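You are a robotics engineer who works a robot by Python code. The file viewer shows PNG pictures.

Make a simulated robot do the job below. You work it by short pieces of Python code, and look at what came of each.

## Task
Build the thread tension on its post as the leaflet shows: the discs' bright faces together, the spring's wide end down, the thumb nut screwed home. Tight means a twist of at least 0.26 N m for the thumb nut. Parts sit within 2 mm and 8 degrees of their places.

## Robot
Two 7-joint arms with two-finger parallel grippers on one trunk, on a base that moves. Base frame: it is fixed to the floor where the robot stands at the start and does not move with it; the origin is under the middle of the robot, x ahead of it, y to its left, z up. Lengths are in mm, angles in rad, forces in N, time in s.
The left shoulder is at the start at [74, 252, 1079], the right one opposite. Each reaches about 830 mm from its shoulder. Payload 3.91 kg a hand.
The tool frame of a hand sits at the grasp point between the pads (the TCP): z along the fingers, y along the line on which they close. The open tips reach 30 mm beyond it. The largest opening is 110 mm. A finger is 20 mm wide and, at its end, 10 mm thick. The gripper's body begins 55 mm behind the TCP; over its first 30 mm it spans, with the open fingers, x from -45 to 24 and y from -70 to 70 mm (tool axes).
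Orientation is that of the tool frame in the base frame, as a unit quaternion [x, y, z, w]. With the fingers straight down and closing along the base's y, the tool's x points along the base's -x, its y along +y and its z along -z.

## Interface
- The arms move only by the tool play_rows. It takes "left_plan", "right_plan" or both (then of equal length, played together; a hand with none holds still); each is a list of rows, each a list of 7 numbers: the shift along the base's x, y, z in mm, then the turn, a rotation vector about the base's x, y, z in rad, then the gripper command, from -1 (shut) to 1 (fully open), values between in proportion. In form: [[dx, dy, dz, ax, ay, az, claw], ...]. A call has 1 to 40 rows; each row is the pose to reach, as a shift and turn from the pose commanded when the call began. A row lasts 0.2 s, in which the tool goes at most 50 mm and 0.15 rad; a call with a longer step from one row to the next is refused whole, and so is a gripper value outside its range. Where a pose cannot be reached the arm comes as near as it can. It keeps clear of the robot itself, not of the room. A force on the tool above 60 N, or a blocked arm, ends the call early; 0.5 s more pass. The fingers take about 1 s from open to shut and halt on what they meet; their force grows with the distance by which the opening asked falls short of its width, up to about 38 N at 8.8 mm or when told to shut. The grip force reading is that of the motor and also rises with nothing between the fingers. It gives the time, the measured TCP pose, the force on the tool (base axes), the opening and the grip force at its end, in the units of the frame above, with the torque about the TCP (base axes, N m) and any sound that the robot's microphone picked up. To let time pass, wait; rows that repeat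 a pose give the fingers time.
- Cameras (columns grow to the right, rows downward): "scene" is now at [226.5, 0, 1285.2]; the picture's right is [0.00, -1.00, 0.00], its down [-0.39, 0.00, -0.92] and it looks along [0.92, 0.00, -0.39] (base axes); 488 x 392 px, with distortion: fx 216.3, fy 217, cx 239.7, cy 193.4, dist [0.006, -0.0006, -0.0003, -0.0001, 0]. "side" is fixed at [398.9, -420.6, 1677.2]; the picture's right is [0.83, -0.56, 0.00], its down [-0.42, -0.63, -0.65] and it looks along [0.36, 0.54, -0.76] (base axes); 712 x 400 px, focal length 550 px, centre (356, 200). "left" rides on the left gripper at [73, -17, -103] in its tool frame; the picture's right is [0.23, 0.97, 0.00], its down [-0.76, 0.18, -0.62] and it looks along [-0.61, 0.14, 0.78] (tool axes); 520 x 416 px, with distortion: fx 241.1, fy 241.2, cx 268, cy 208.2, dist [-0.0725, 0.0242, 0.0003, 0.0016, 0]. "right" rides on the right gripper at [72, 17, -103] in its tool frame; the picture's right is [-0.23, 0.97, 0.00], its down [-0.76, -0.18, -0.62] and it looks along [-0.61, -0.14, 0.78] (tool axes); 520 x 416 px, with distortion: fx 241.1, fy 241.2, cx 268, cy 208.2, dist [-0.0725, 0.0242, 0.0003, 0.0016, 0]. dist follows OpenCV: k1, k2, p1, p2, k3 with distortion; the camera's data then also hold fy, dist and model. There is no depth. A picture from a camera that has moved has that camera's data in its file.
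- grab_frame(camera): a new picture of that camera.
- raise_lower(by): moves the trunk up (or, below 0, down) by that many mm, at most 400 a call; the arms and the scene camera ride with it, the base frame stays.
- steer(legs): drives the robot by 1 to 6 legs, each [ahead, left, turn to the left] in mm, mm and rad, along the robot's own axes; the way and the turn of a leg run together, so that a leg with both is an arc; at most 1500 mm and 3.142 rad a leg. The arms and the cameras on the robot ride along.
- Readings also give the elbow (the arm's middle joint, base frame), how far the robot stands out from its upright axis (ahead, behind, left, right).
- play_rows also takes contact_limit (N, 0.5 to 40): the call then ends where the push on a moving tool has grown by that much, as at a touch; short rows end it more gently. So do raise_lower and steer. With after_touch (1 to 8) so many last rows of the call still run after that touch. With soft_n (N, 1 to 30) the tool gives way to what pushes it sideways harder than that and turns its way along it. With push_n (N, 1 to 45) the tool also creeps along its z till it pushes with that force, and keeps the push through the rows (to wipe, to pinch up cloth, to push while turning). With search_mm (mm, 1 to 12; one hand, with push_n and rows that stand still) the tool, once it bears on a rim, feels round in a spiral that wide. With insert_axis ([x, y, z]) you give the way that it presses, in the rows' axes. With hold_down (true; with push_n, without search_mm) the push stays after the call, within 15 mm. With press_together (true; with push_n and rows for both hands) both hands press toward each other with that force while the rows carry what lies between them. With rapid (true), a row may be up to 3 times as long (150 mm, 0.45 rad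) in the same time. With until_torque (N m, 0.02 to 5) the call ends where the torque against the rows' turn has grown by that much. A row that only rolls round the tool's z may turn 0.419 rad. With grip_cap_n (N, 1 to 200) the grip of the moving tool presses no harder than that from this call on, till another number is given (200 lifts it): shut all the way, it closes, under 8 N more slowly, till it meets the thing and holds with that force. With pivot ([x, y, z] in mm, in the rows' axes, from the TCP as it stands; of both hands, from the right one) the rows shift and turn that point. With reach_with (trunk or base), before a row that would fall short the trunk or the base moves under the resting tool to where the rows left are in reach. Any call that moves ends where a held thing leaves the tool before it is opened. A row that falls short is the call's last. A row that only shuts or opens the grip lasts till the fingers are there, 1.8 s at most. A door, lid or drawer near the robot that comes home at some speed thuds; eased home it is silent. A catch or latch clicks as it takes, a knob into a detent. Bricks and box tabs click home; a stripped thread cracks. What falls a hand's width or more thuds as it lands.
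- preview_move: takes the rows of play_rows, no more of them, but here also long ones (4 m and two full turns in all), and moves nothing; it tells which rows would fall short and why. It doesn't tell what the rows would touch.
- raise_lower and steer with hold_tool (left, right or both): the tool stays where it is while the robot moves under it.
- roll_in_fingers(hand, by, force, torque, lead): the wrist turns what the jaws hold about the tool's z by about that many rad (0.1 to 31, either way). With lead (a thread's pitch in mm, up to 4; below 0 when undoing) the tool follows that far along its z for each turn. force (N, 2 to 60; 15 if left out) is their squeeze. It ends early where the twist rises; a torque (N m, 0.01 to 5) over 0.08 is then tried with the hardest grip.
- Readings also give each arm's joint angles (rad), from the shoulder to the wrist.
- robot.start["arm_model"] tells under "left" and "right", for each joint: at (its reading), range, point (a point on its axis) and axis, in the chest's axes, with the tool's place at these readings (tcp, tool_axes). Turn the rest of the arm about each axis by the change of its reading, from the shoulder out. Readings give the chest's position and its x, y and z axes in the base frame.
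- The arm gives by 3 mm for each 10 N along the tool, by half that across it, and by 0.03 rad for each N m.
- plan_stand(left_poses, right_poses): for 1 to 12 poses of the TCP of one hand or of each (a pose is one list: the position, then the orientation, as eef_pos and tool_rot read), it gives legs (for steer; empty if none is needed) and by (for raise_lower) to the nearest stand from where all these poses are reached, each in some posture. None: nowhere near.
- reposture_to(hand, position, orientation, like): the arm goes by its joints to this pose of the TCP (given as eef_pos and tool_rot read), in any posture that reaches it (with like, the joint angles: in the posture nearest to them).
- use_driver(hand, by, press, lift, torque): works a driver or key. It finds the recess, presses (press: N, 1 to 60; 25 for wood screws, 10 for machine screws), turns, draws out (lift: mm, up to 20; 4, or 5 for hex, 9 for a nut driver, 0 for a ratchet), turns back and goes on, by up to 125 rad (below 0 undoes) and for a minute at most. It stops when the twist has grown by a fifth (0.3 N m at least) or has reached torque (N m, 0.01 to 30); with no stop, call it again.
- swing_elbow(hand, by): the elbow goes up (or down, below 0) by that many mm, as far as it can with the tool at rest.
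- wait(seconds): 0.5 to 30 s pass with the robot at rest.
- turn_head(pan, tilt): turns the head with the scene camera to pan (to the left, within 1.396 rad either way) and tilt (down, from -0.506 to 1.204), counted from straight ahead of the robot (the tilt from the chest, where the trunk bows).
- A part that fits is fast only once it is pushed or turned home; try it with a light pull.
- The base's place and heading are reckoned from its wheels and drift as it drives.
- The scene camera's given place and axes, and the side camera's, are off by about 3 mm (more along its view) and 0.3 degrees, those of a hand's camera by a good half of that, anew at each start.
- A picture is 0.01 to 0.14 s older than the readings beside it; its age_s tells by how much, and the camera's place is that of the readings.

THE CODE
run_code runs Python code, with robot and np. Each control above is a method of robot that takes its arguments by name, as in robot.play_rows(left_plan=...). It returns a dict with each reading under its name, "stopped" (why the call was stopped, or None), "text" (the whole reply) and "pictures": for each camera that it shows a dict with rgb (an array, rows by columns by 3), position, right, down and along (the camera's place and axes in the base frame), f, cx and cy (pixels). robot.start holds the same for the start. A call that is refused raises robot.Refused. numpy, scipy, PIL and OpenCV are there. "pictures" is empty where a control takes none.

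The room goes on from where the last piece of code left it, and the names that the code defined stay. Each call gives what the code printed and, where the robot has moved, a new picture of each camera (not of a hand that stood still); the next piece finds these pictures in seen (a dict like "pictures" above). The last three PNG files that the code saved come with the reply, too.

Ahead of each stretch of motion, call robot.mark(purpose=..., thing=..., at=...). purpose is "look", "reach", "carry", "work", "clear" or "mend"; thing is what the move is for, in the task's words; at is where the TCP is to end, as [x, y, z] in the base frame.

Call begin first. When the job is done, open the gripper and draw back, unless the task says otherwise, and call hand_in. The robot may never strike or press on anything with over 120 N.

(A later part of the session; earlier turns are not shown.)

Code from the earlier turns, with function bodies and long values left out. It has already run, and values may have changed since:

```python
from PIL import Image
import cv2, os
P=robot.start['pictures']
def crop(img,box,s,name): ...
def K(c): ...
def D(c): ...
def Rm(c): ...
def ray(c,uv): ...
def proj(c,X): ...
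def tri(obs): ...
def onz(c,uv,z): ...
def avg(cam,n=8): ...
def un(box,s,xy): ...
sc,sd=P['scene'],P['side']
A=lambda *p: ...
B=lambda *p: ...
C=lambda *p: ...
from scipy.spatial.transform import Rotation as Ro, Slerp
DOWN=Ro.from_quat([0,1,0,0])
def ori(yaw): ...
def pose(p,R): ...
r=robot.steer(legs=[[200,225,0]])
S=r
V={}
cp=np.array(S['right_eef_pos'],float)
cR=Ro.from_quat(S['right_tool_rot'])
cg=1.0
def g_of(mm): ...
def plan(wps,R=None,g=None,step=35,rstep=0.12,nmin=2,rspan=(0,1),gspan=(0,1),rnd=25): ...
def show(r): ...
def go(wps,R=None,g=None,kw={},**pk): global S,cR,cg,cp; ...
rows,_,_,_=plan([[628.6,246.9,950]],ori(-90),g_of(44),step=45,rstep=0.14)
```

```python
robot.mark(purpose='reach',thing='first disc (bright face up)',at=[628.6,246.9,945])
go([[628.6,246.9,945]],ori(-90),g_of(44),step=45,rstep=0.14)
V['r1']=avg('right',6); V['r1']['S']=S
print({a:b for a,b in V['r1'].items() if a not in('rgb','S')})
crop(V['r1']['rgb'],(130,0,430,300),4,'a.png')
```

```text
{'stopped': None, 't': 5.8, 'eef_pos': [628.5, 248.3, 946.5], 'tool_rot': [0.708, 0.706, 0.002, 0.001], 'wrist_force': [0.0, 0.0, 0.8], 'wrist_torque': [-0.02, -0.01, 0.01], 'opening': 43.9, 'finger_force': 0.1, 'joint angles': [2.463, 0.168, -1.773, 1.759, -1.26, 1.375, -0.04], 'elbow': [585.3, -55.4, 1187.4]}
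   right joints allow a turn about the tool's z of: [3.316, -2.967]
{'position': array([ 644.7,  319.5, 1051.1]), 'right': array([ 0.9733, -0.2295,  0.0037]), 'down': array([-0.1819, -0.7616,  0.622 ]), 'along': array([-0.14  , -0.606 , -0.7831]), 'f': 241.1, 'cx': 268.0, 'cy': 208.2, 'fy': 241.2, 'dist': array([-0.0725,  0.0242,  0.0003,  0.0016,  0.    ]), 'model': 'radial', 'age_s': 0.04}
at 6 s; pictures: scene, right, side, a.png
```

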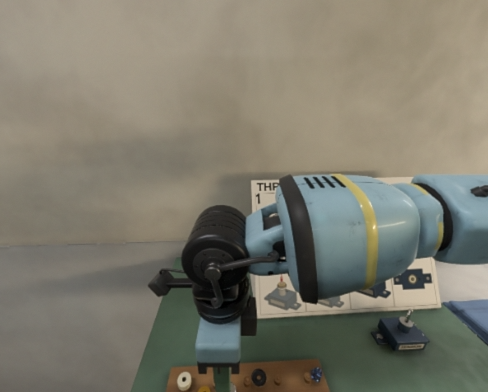

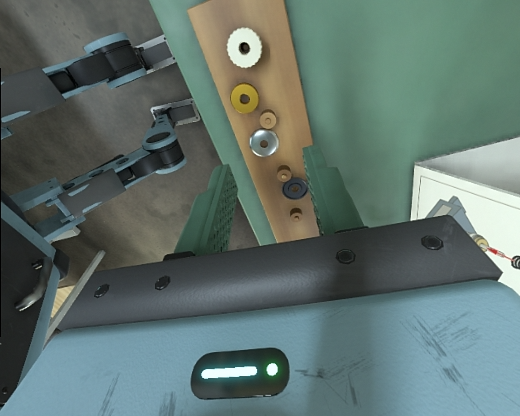

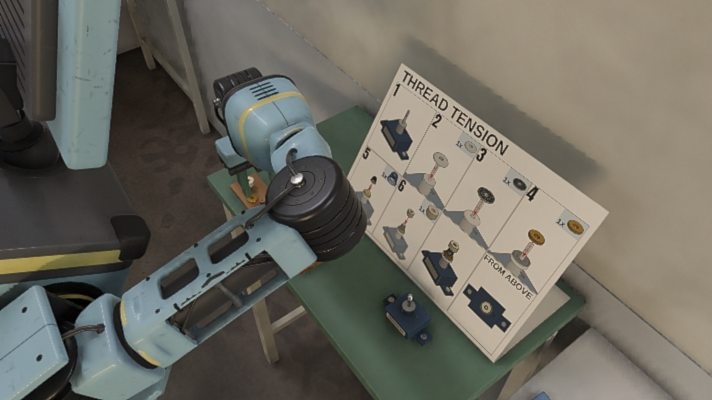

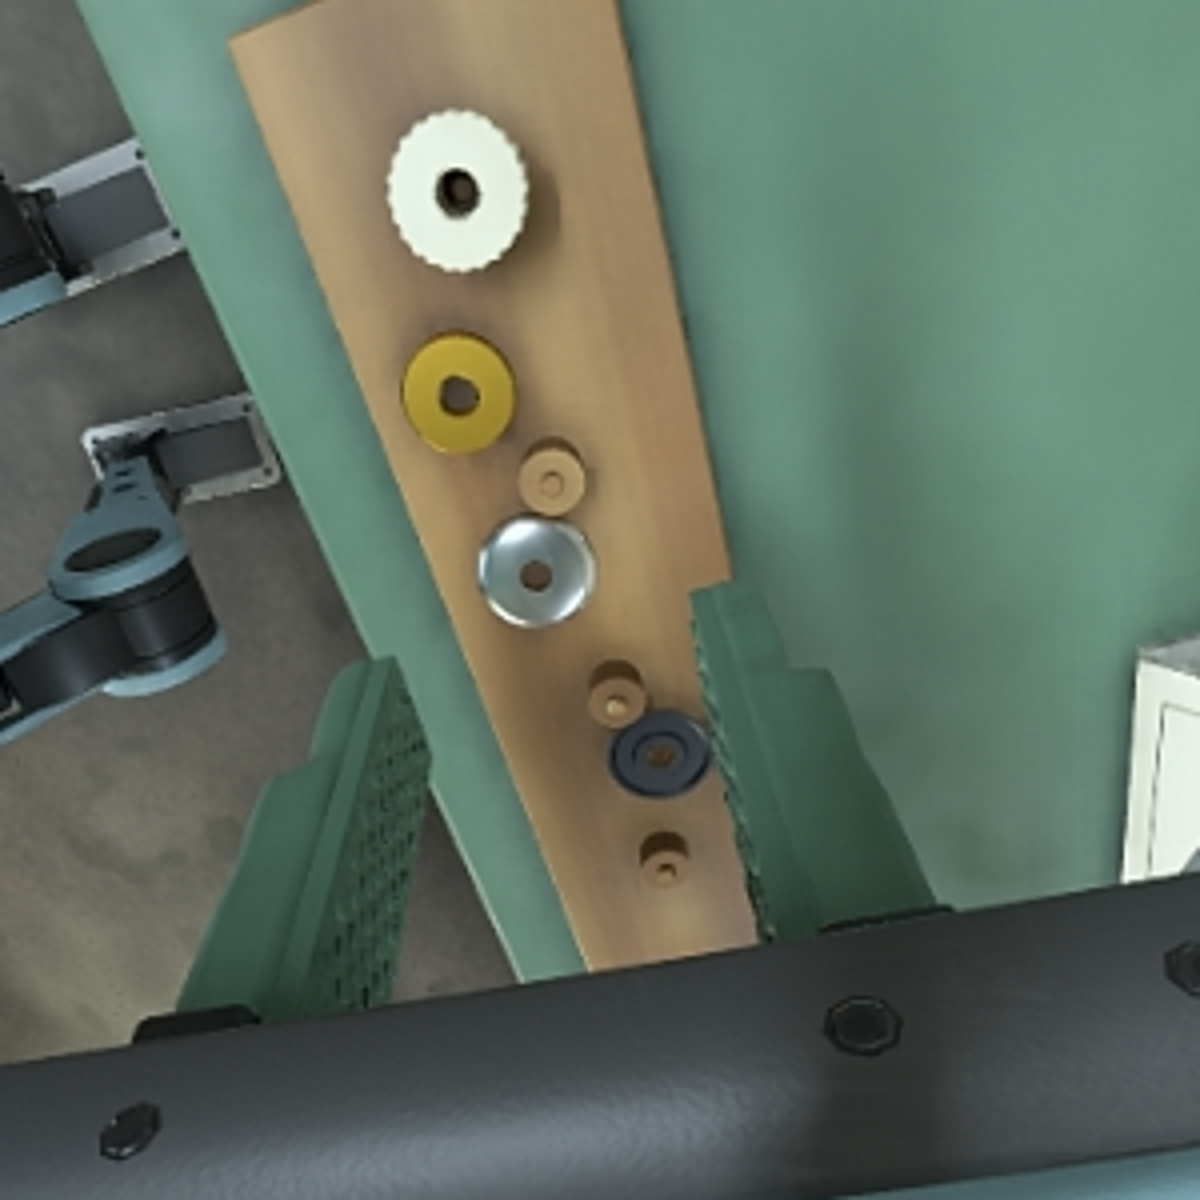

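```python
def camtool(c,S):
    R=Ro.from_quat(S['right_tool_rot']); return R.inv().apply(c['position']-np.array(S['right_eef_pos'])), R.inv().apply(Rm(c))
print(camtool(P['right'],robot.start)); print(camtool(V['r1'],S))
R1=lambda *p:un((130,0),4,p);R0=lambda *p:un((205,70),8,p);S1=lambda *p:un((160,352),8,p)
for n,a,b,c in [('nut',R1(458,192),R0(1055,260),S1(192,218)),('yel',R1(458,395),R0(898,227),None),('bright',R1(536,575),R0(738,285),None),('dark',R1(661,756),R0(547,403),S1(791,203)),('peg1',R1(552,483),R0(828,305),S1(451,240)),('peg2',R1(616,702),R0(622,356),S1(699,228)),('peg3',R1(665,866),R0(423,417),S1(943,218)),('bc1',R1(229,40),R0(1151,70),None)]:
    print(n,tri([(V['r1'],a),(V['r0'],b)]), tri([(V['r1'],a),(V['r0'],b),(V['sc1'],c)]) if c else '')
def ortho(c,ctr,z,half=25,s=20,name=None,grid=5,circ=()):
    n=int(2*half*s); xs=(np.arange(n)+.5)/s-half
    X,Y=np.meshgrid(ctr[0]+xs,ctr[1]-xs)   # right=+x, up=+y
    uv=proj(c,np.c_[X.ravel(),Y.ravel(),np.full(X.size,z)]).reshape(n,n,2).astype(np.float32)
    im=cv2.remap(c['rgb'],uv[...,0],uv[...,1],cv2.INTER_CUBIC)
    if grid:
        for a in np.arange(-half,half+1,grid):
            for b in np.arange(-half,half+1,grid):
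                cv2.circle(im,(int((a+half)*s),int((b+half)*s)),4 if a==0 and b==0 else 2,(255,0,0),-1)
    for (x,y,r) in circ: cv2.circle(im,(int((x-ctr[0]+half)*s),int((ctr[1]-y+half)*s)),int(r*s),(255,0,255),1)
    if name: Image.fromarray(im).save(name)
    return im
ortho(V['r1'],(628,247),859,name='a.png')
crop(V['r1']['rgb'],(200,115,340,215),10,'b.png')
Rt=Ro.from_quat(S['right_tool_rot']);pt=np.array(S['right_eef_pos'])
for x in(10,-10):
    for y in(-22,22): print(x,y,(proj(V['r1'],pt+Rt.apply([x,y,30]))[0]+.5-[200,115])*10)
```

```text
(array([  71.46111368,   16.34316111, -103.24316111]), array([[-2.29048888e-01,  9.73443851e-01, -5.43851112e-04],
       [-7.61788955e-01, -1.79522689e-01, -6.22477311e-01],
       [-6.05952772e-01, -1.42213753e-01,  7.82613753e-01]]))
(array([  71.39399823,   16.44179753, -104.42990142]), array([[-2.26743213e-01,  9.73952942e-01,  1.08709769e-04],
       [-7.61226709e-01, -1.77102851e-01, -6.23838639e-01],
       [-6.07504916e-01, -1.41603411e-01,  7.81644332e-01]]))
nut (array([628.4, 311.5, 881.6]), [[-0.5, -0.5], [-0.1, 0.1]]) (array([628. , 312.4, 880.3]), [[-1.3, -2.2], [0.2, -0.4], [1.2, -0.8]])
yel (array([618. , 279.9, 866.3]), [[-0.3, -0.2], [-0.1, 0.1]]) 
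bright (array([623.2, 242.1, 864.8]), [[-0.3, -0.2], [-0.0, 0.1]]) 
dark (array([640.6, 192.6, 865.1]), [[-0.5, -0.2], [-0.1, 0.2]]) (array([640.1, 192.6, 863.4]), [[-1.2, -1.1], [-0.1, -0.3], [0.4, -1.3]])
peg1 (array([631. , 261.5, 869.8]), [[-0.5, -0.3], [-0.1, 0.2]]) (array([630.6, 262. , 868.5]), [[-1.2, -1.4], [0.0, -0.3], [0.8, -1.0]])
peg2 (array([632.9, 212.1, 869.2]), [[-1.2, -0.6], [-0.2, 0.6]]) (array([632.5, 212.2, 868.2]), [[-1.7, -1.2], [-0.2, 0.2], [0.4, -0.9]])
peg3 (array([636.1, 162.9, 869. ]), [[-0.7, -0.3], [-0.1, 0.4]]) (array([635.6, 162.4, 867.2]), [[-1.3, -1.0], [-0.4, -0.1], [0.0, -1.4]])
bc1 (array([597.7, 339. , 862.1]), [[-0.6, -0.8], [-0.2, 0.1]]) 
10 -22 [303.94560683 444.98286104]
10 22 [1012.81060904  291.78492759]
-10 -22 [399.76749674 709.88612069]
-10 22 [1058.65181822  578.9853331 ]
at 6 s; pictures: a.png, b.png
```

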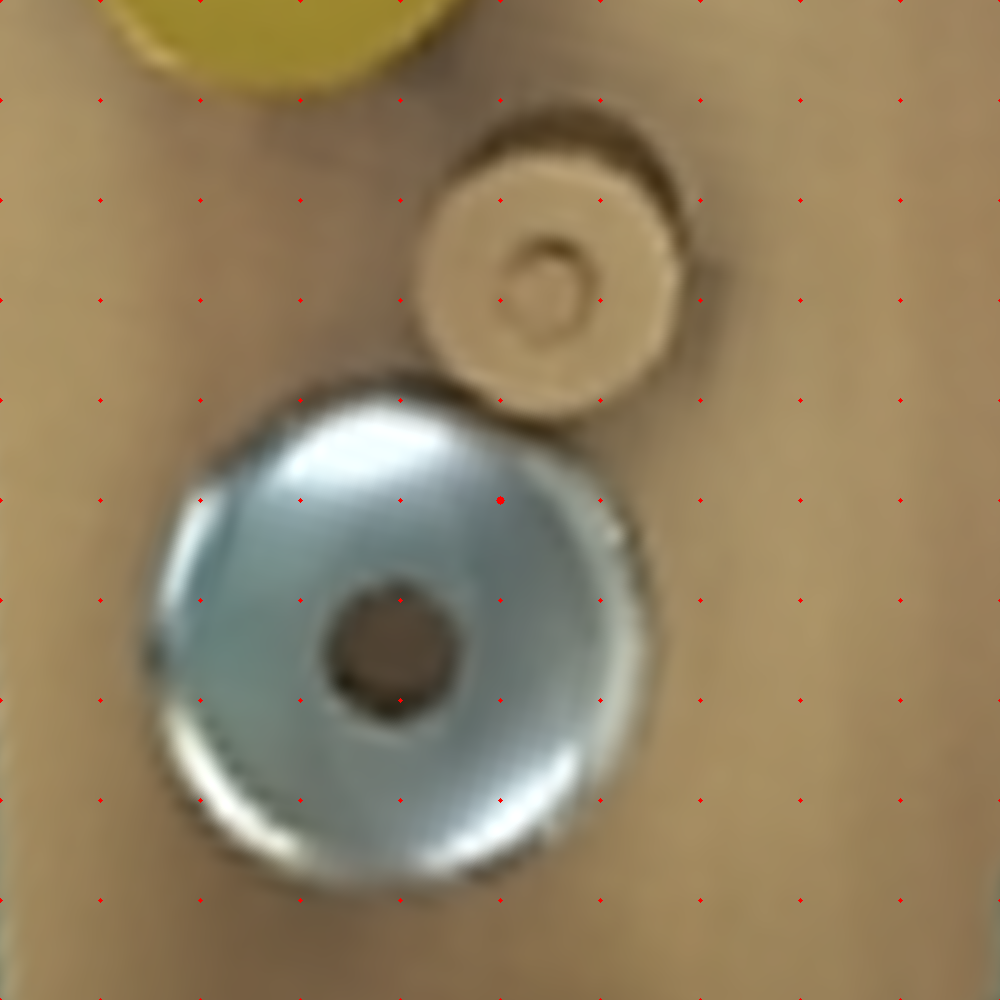

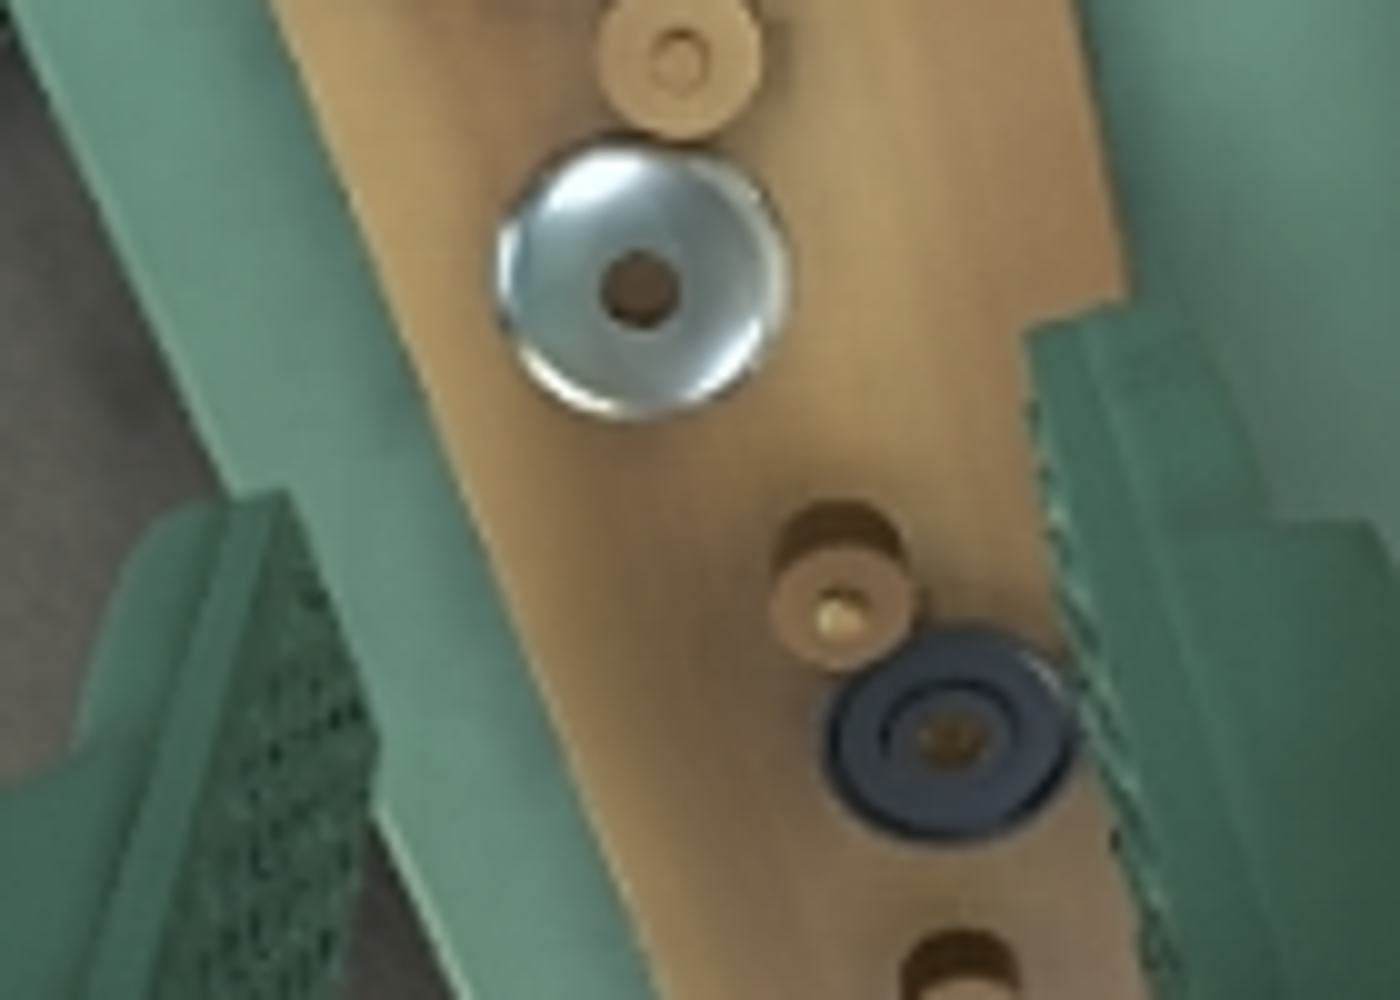

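```python
cp=np.array([628.2,248.0,946.8])
robot.mark(purpose='reach',thing='first disc (bright face up)',at=[623,241.3,890])
go([[623,241.3,920],[623,241.3,898]],g=g_of(34),step=20)
def snap(k,n=5):
    c=avg('right',n); c['S']=S; c['cp']=cp.copy(); c['cR']=cR; V[k]=c
    print(k,'cam',c['position'],'cam-cp(tool)',cR.inv().apply(c['position']-cp).round(2),'eef-cp',(np.array(S['right_eef_pos'])-cp).round(2),'along',c['along'],'right',c['right']); return c
c=snap('r2')
crop(c['rgb'],(200,115,340,215),10,'b.png')
ortho(c,(623,241.3),863,name='a.png');
```

```text
{'stopped': None, 't': 7.1, 'eef_pos': [624.5, 240.7, 897.2], 'tool_rot': [0.708, 0.706, 0.001, 0.001], 'wrist_force': [0.4, 0.0, -0.5], 'wrist_torque': [-0.01, 0.0, 0.0], 'opening': 33.5, 'finger_force': 0.0, 'joint angles': [2.389, 0.178, -1.836, 1.81, -1.354, 1.304, 0.002], 'elbow': [592.1, -56.2, 1160.0]}
   right joints allow a turn about the tool's z of: [3.491, -2.967]
r2 cam [ 642.5  313.5 1000.1] cam-cp(tool) [  72.2   19.5 -102.1] eef-cp [ 1.5 -0.6 -0.8] along [-0.1415 -0.6062 -0.7826] right [ 0.9726 -0.2322  0.0041]
at 7 s; pictures: scene, right, side, b.png, a.png
```

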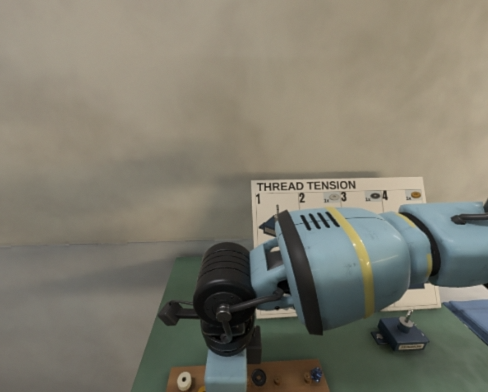

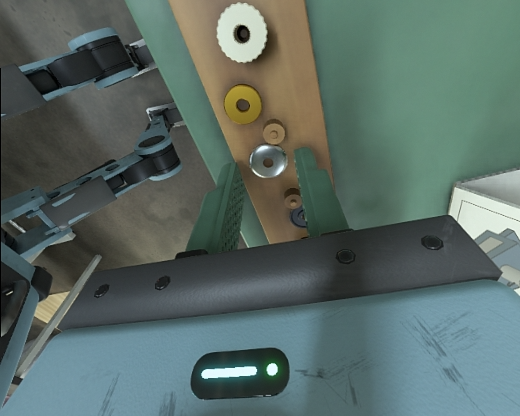

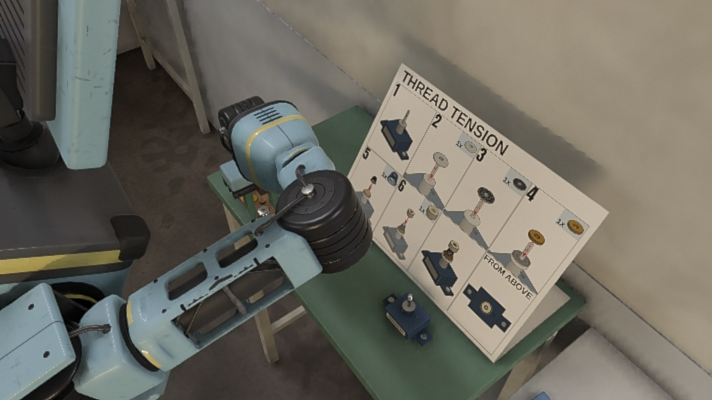

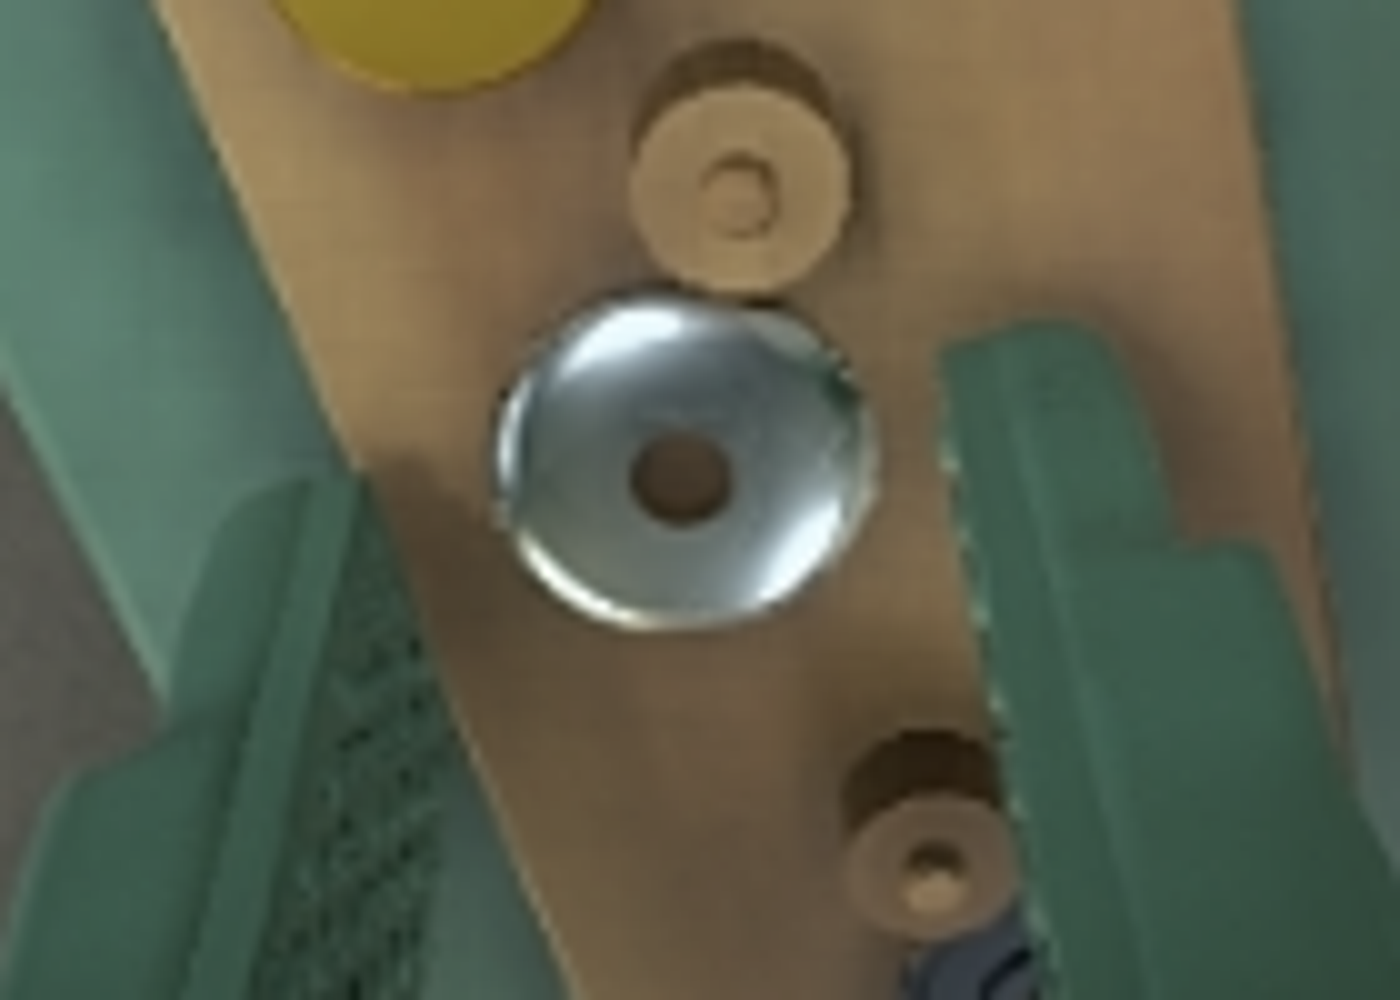

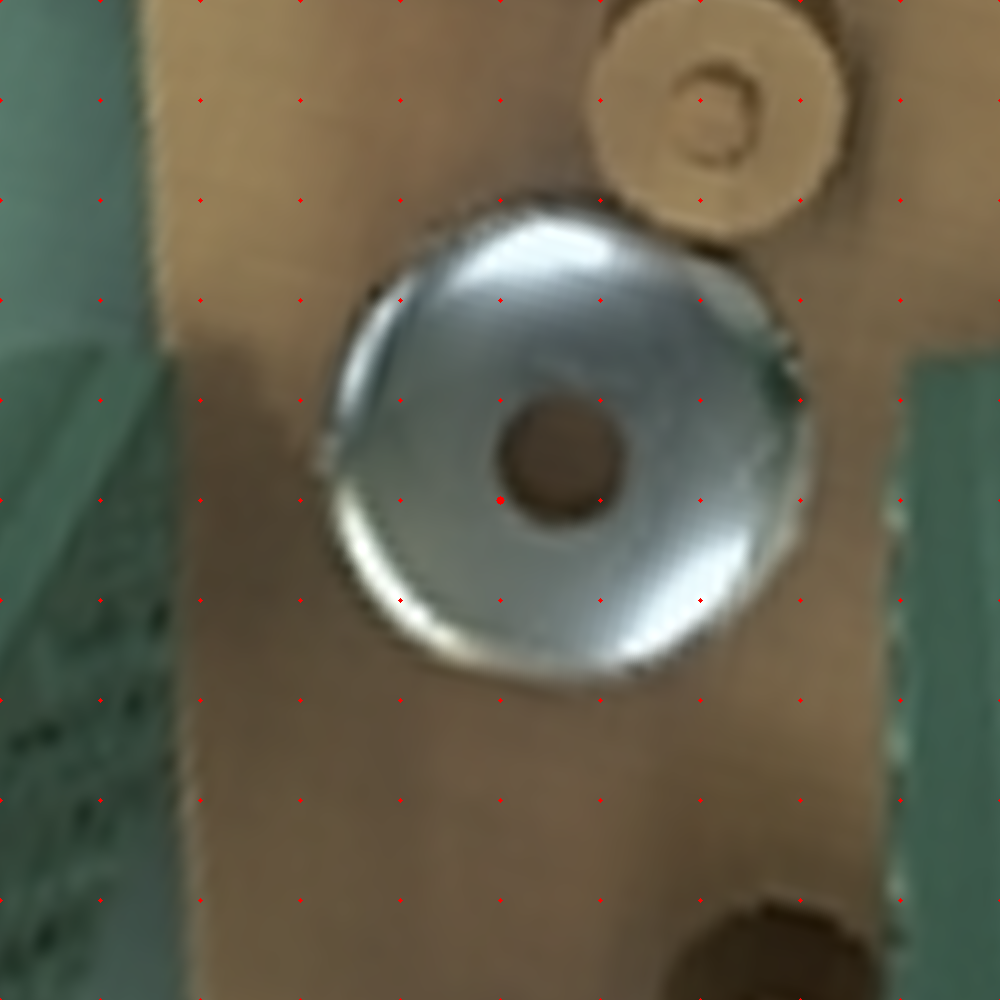

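```python
AM=robot.start['arm_model']['right']
def fk_chest(q):
    p=np.array(AM['tcp'],float); R=Ro.from_matrix(np.array(AM['tool_axes']).T)
    for j in range(6,-1,-1):
        a=np.array(AM['axis'][j]);a=a/np.linalg.norm(a);o=np.array(AM['point'][j]);Rj=Ro.from_rotvec(a*(q[j]-AM['at'][j]))
        p=o+Rj.apply(p-o);R=Rj*R
    return p,R
CH0=np.array([253.5,225.5,1089.2]);CHR=Ro.from_matrix(np.array([[0.8554,0.0003,-0.5181],[-0.0004,1.0,-0.0002],[0.5181,0.0004,0.8554]]).T)
def fk(S):
    p,R=fk_chest(S['right_joint angles']); return CH0+CHR.apply(p),CHR*R
for k in('r1','r2'):
    s=V[k]['S'];p,R=fk(s);print(k,p.round(2),(p-V[k]['cp']).round(2),(R*V[k]['cR'].inv()).as_rotvec().round(4),s['chest position'],s['chest axes'])
MP=np.array([72,17,-103.]); MR=np.array([[-0.228,0.9737,0.0],[-0.7612,-0.1783,-0.6235],[-0.6071,-0.1422,0.7818]]); MR=Ro.from_matrix(MR).as_matrix()
def mk(c,p=None,R=None):
    p=c['cp'] if p is None else np.array(p,float); R=c['cR'] if R is None else R
    d=dict(c); d['position']=p+R.apply(MP); d['right'],d['down'],d['along']=R.apply(MR); return d
def tc(c): return mk(c,[0,0,0],Ro.identity())
def hole(c,uv,r=7,dark=True):
    u,v=int(round(uv[0])),int(round(uv[1]))
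    g=c['rgb'][v-r:v+r+1,u-r:u+r+1].astype(float)
    return g
crop(V['r2']['rgb'],(200,0,340,150),8,'a.png')
crop(V['r1']['rgb'],(200,15,340,165),8,'b.png')
T=tc(V['r2'])
for z in(26,28,30):
    print(z,onz(T,un((200,115),10,(362,474)),z).round(1),onz(T,un((200,115),10,(940,348)),z).round(1),onz(T,un((200,115),10,(288,490)),z).round(1),onz(T,un((200,115),10,(1028,328)),z).round(1),onz(T,un((200,115),10,(382,742)),z).round(1))
```

```text
Traceback (most recent call last):
  File "code9", line 13, in <module>
    s=V[k]['S'];p,R=fk(s);print(k,p.round(2),(p-V[k]['cp']).round(2),(R*V[k]['cR'].inv()).as_rotvec().round(4),s['chest position'],s['chest axes'])
                                                ~~~~^^^^^^
KeyError: 'cp'
at 7 s; pictures: none, as the robot has not moved
```

```python
V['r1']['cp']=np.array([628.2,248.0,946.8]);V['r1']['cR']=cR
for k in('r1','r2'):
    s=V[k]['S'];p,R=fk(s);print(k,p.round(2),(p-V[k]['cp']).round(2),(R*V[k]['cR'].inv()).as_rotvec().round(4),s['chest position'],s['chest axes'])
MP=np.array([72,17,-103.]); MR=np.array([[-0.228,0.9737,0.0],[-0.7612,-0.1783,-0.6235],[-0.6071,-0.1422,0.7818]]); MR=Ro.from_matrix(MR).as_matrix()
def mk(c,p=None,R=None):
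    p=c['cp'] if p is None else np.array(p,float); R=c['cR'] if R is None else R
    d=dict(c); d['position']=p+R.apply(MP); d['right'],d['down'],d['along']=R.apply(MR); return d
def tc(c): return mk(c,[0,0,0],Ro.identity())
crop(V['r2']['rgb'],(200,0,340,150),8,'a.png')
crop(V['r1']['rgb'],(200,15,340,165),8,'b.png')
T=tc(V['r2'])
for z in(26,28,30):
    print(z,[onz(T,un((200,115),10,q),z).round(1) for q in [(362,474),(940,348),(288,490),(1028,328),(382,742)]])
```

```text
r1 [629.25 248.68 946.33] [ 1.05  0.68 -0.47] [ 0.0006 -0.0053 -0.0044] [252.8, 224.9, 1089.5] [[0.8553, 0.0003, -0.5181], [-0.0004, 1.0, 0.0], [0.5181, 0.0002, 0.8553]]
r2 [624.04 241.19 896.56] [ 1.04 -0.11 -1.44] [ 0.0001 -0.0021 -0.0052] [252.7, 224.9, 1089.5] [[0.8554, 0.0004, -0.5179], [-0.0004, 1.0, 0.0001], [0.5179, 0.0002, 0.8554]]
26 [array([ 10.5, -17.1,  26. ]), array([10.6, 17.7, 26. ]), array([ 10.5, -21.8,  26. ]), array([10.7, 22.8, 26. ]), array([ -8.1, -21.8,  26. ])]
28 [array([  9.6, -17.7,  28. ]), array([ 9.7, 17.7, 28. ]), array([  9.6, -22.4,  28. ]), array([ 9.8, 22.9, 28. ]), array([ -9.4, -22.4,  28. ])]
30 [array([  8.6, -18.2,  30. ]), array([ 8.7, 17.7, 30. ]), array([  8.6, -23. ,  30. ]), array([ 8.8, 23. , 30. ]), array([-10.6, -23. ,  30. ])]
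at 7 s; pictures: a.png, b.png
```

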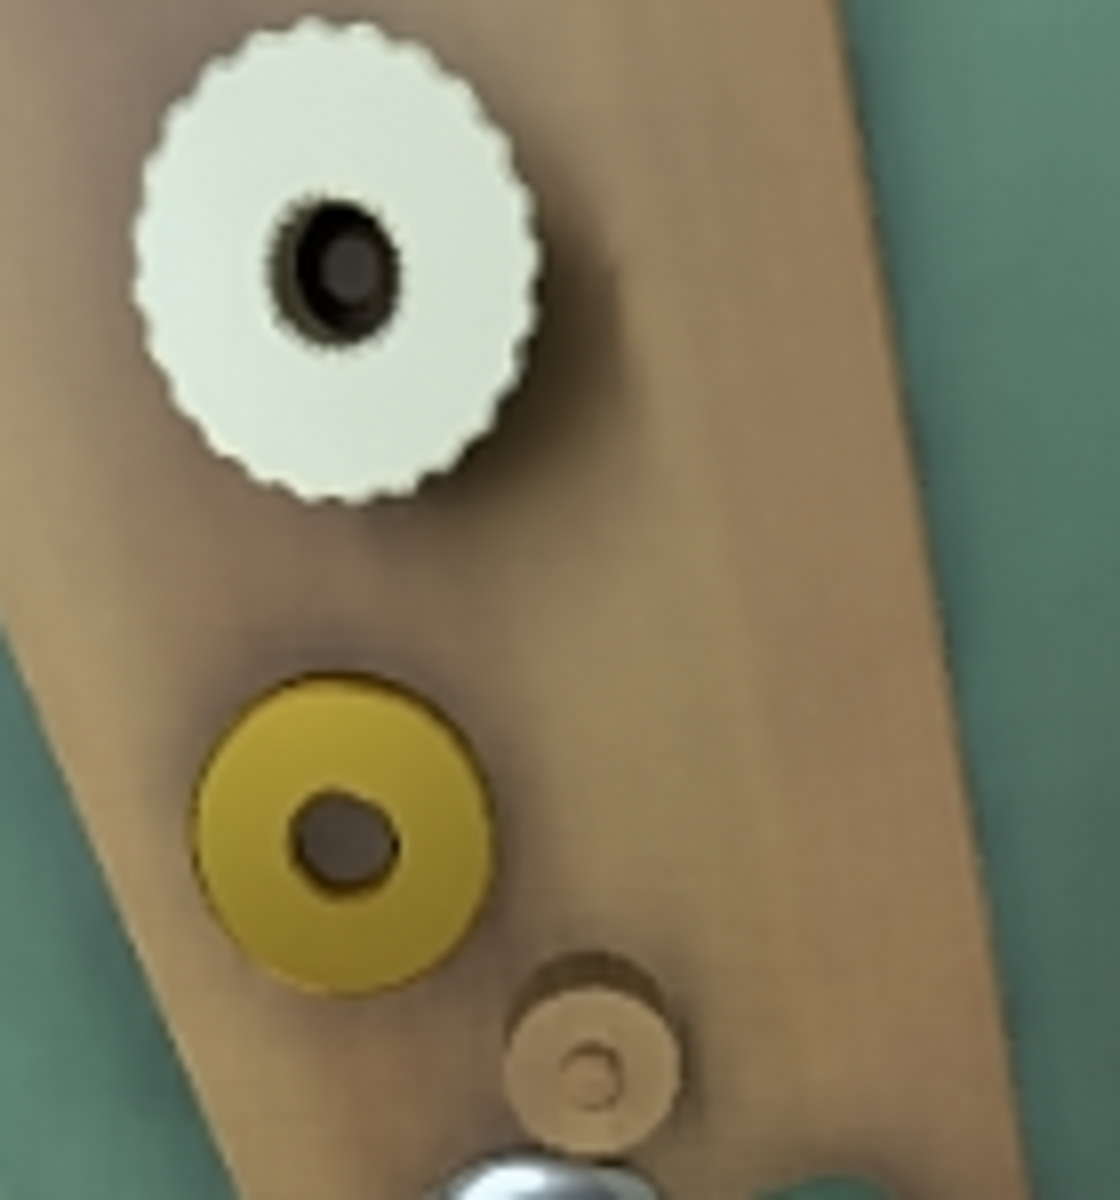

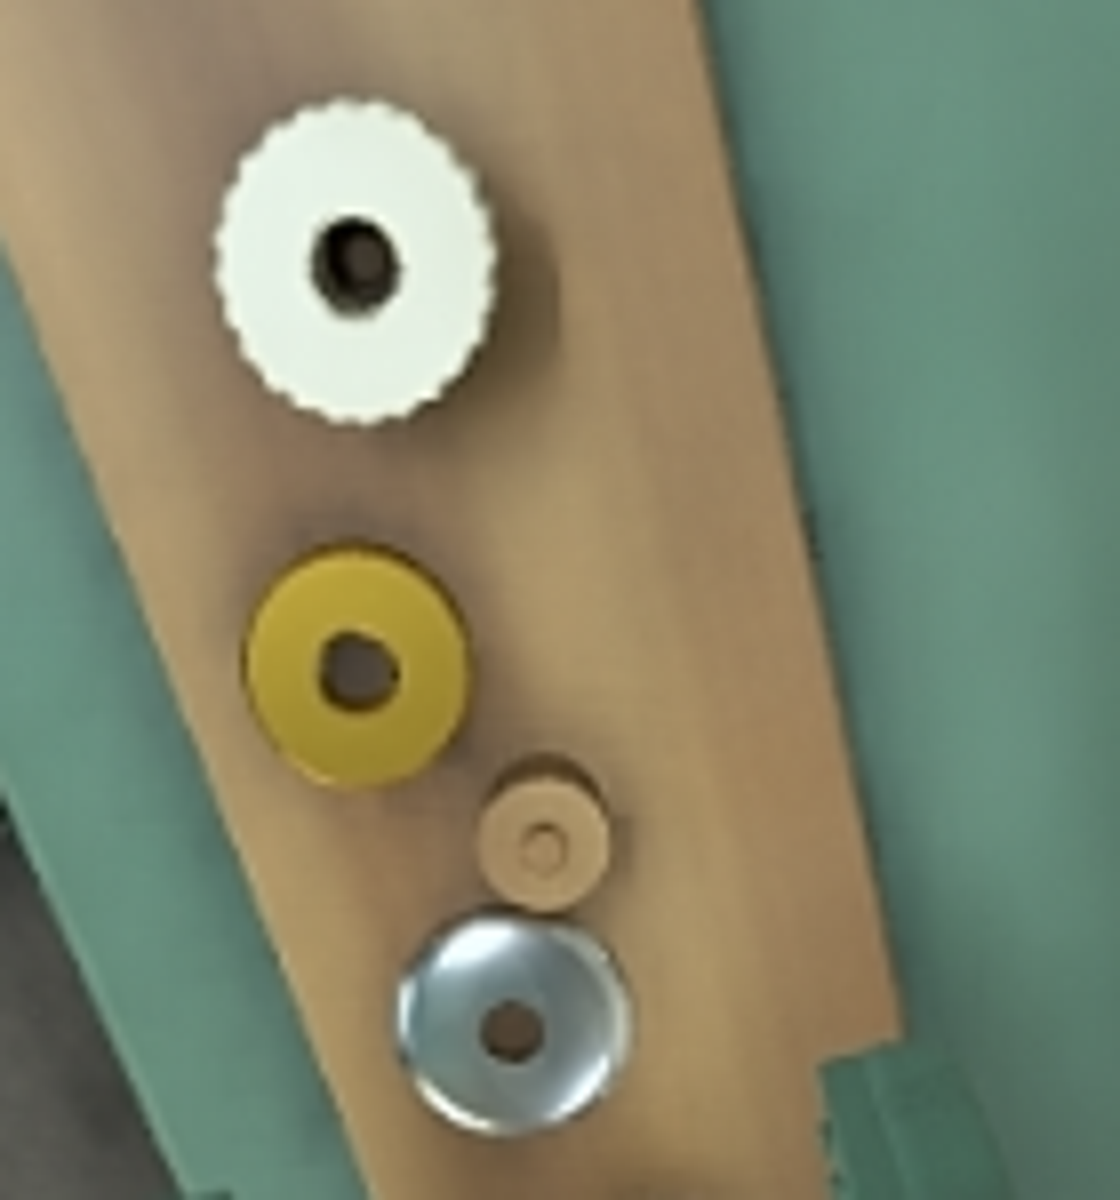

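```python
a=lambda *p:un((200,0),8,p); b=lambda *p:un((200,15),8,p)
c1,c2=mk(V['r1']),mk(V['r2'],V['r2']['cp']+[0,-0.5,-0.7])
for n,u2,u1 in[('nut',a(337,262),b(355,262)),('yel',a(344,838),b(358,668)),('peg1',a(592,1078),b(544,848)),('bright',un((200,115),10,(682,477)),un((200,115),10,(639,288))),('peg2',un((200,115),10,(933,884)),un((200,115),10,(841,617)))]:
    print(n,tri([(c1,u1),(c2,u2)]),tri([(c1,u1),(mk(V['r2']),u2)]))
ortho(c2,(618,280),864,half=15,s=32,name='a.png',grid=0);
ortho(c2,(623,241),863,half=20,s=24,name='b.png');
```

```text
nut (array([629.9, 312.3, 894.7]), [[0.2, -0.0], [-0.3, 0.1]]) (array([630.9, 312.9, 905.5]), [[0.1, -0.0], [-0.2, 0.0]])
yel (array([614.5, 274.9, 840.5]), [[-0.1, -0.0], [0.1, 0.0]]) (array([613.1, 273.1, 831.7]), [[-0.2, -0.1], [0.3, 0.1]])
peg1 (array([630.7, 259.3, 862.4]), [[0.1, -0.1], [-0.2, 0.1]]) (array([630.4, 258.1, 858.7]), [[0.1, -0.1], [-0.2, 0.1]])
bright (array([622.6, 239.8, 857.8]), [[0.2, -0.0], [-0.2, 0.0]]) (array([622.4, 239.2, 856.2]), [[0.1, -0.0], [-0.1, 0.0]])
peg2 (array([633.6, 209.8, 866.9]), [[0.1, -0.0], [-0.1, 0.0]]) (array([633.6, 209.9, 867.1]), [[0.1, -0.0], [-0.1, 0.0]])
at 7 s; pictures: a.png, b.png
```

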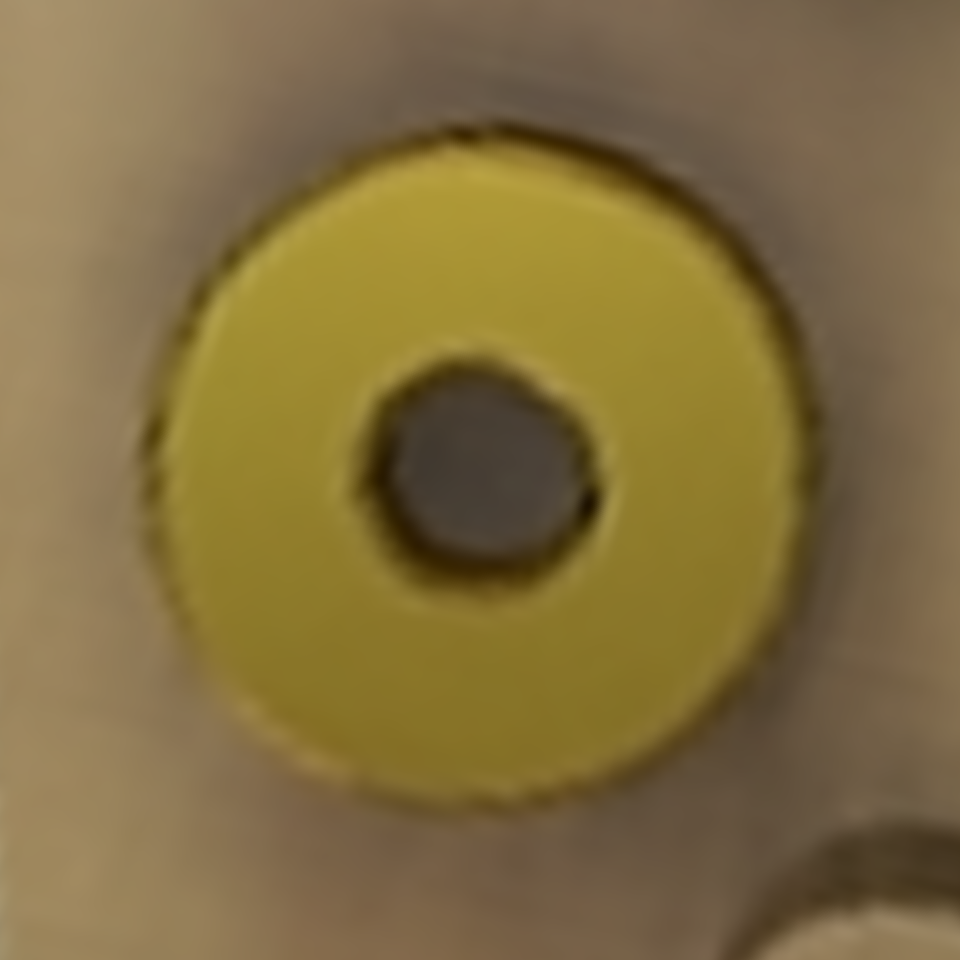

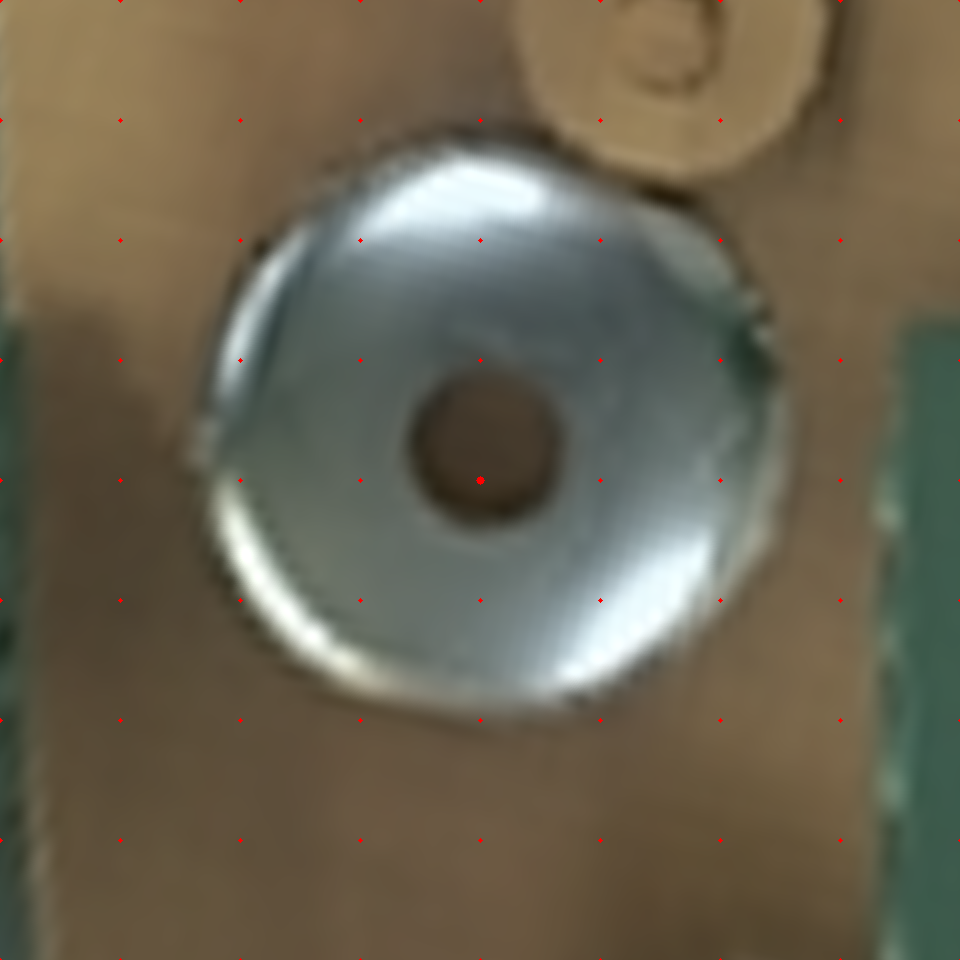

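```python
def down_touch(d,lim=3,st=1.2,xy=(0,0),**kw):
    global cp,S
    n=int(np.ceil(d/st)); rows=[[xy[0]*min(1,(i+1)/2),xy[1]*min(1,(i+1)/2),-d*(i+1)/n,0,0,0,cg] for i in range(n)]
    f0=fk(S)[0]
    r=robot.play_rows(right_plan=rows,contact_limit=lim,**kw);S=r;show(r)
    df=fk(S)[0]-f0; print('fk moved',df.round(2))
    cp=cp+([xy[0],xy[1],df[2]] if r['stopped'] else [xy[0],xy[1],-d]); print('cp',cp.round(2))
    return r
down_touch(15,lim=2.5,st=1.0)
c=snap('r3')
crop(c['rgb'],(200,115,340,215),10,'b.png')
```

```text
{'stopped': "stopped in row 10 (right hand): the force on the tool changed by as much as was asked; the commanded pose now lies on the row's line, as far along as the tool got", 't': 9.5, 'eef_pos': [624.7, 240.0, 889.9], 'tool_rot': [0.708, 0.706, 0.0, 0.001], 'wrist_force': [0.2, 0.0, 2.8], 'wrist_torque': [-0.03, 0.06, -0.02], 'opening': 33.5, 'finger_force': 0.1, 'joint angles': [2.377, 0.176, -1.845, 1.808, -1.367, 1.295, 0.002], 'elbow': [592.6, -57.2, 1156.1]}
   right joints allow a turn about the tool's z of: [3.491, -2.967]
   stopped in row 10 (right hand): the force on the tool changed by as much as was asked; the commanded pose now lies on the row's line, as far along as the tool got
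fk moved [ 0.67 -0.08 -7.09]
cp [623.   241.3  890.91]
r3 cam [641.3 312.9 994.3] cam-cp(tool) [  71.6    18.3  -103.39] eef-cp [ 1.7  -1.3  -1.01] along [-0.1418 -0.6066 -0.7822] right [ 0.9728 -0.2315  0.0032]
at 10 s; pictures: scene, right, side, b.png
```

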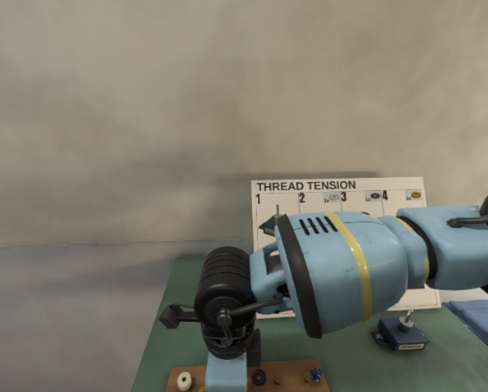

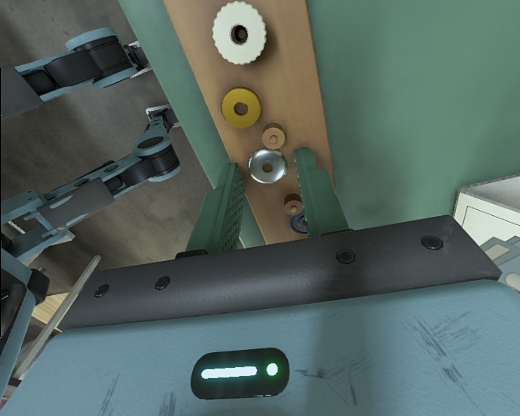

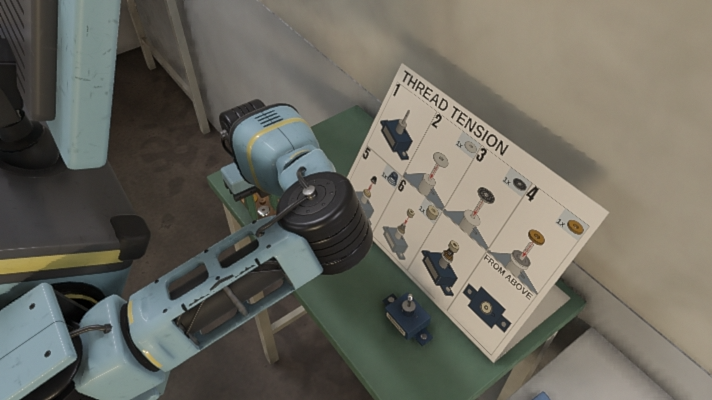

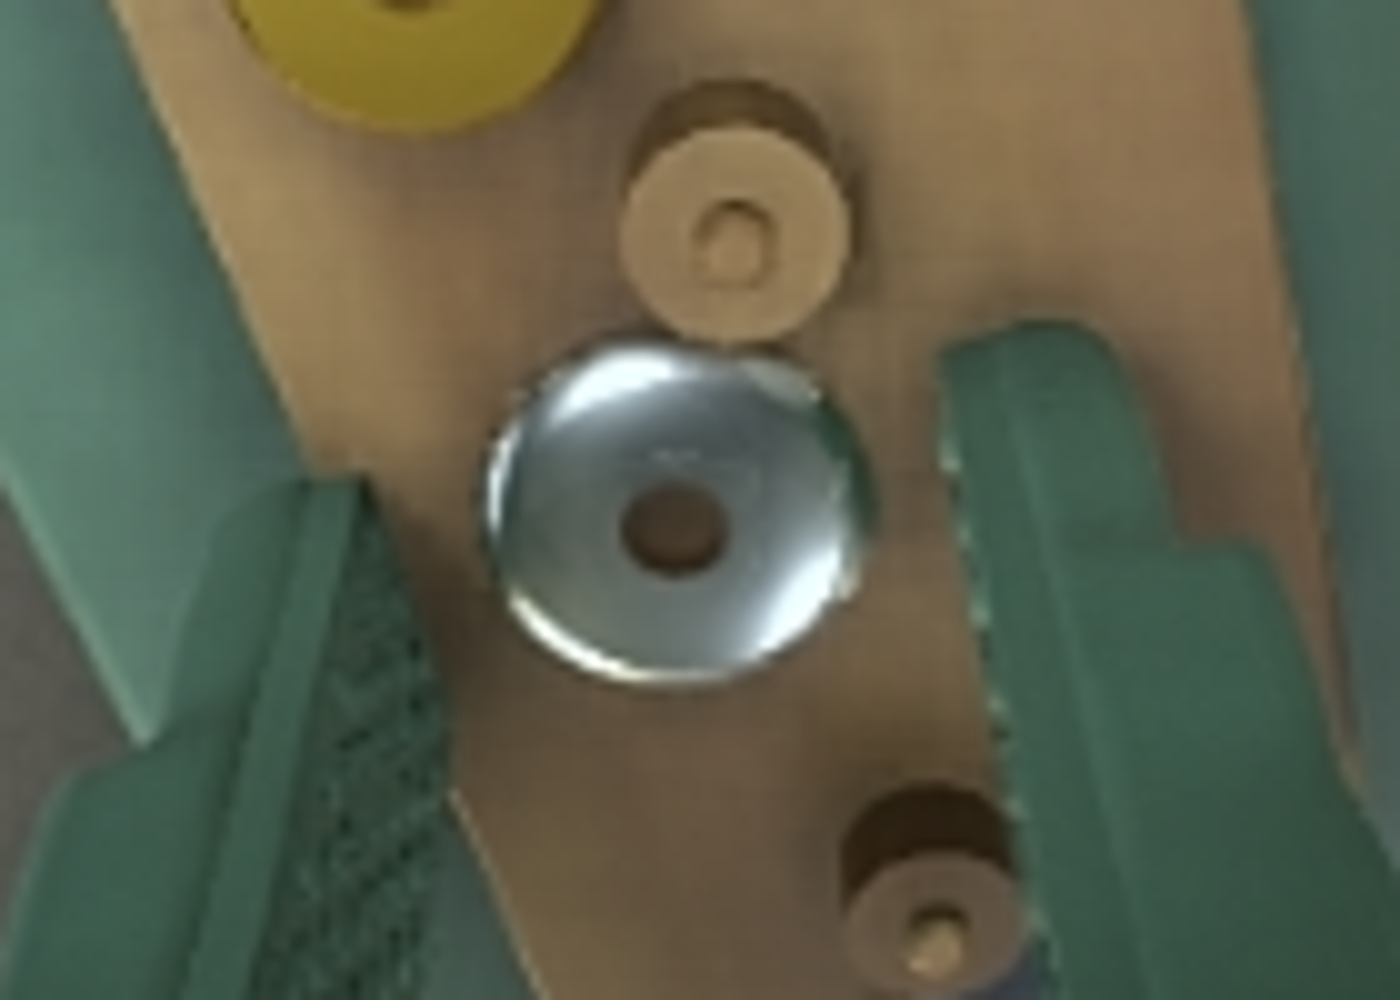

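```python
T=tc(V['r3']); print(onz(T,un((200,115),10,(675,529)),26.5))
cp[2]=890.0
rows=[[0.3,0,0.9,0,0,0,cg],[0.3,0,0.9,0,0,0,-1]]
S=robot.play_rows(right_plan=rows,grip_cap_n=20);show(S);cp=cp+[0.3,0,0.9];cg=-1
c=snap('r4');print(fk(S)[0])
crop(c['rgb'],(200,115,340,215),10,'b.png')
```

```text
[ 2.34660117  0.08894359 26.5       ]
{'stopped': None, 't': 11.1, 'eef_pos': [625.1, 239.3, 890.5], 'tool_rot': [0.708, 0.706, 0.0, 0.001], 'wrist_force': [0.7, 0.2, -0.3], 'wrist_torque': [-0.03, 0.0, 0.03], 'opening': 23.7, 'finger_force': 18.9, 'joint angles': [2.377, 0.176, -1.843, 1.806, -1.365, 1.299, 0.0], 'elbow': [593.5, -57.3, 1158.8]}
   right joints allow a turn about the tool's z of: [3.491, -2.967]
r4 cam [642.  313.  993.8] cam-cp(tool) [  71.7   18.7 -102.9] eef-cp [ 1.8 -2.  -0.4] along [-0.1437 -0.6068 -0.7817] right [ 9.732e-01 -2.300e-01 -4.000e-04]
[624.97323289 240.94999612 890.23890124]
at 11 s; pictures: scene, right, side, b.png
```

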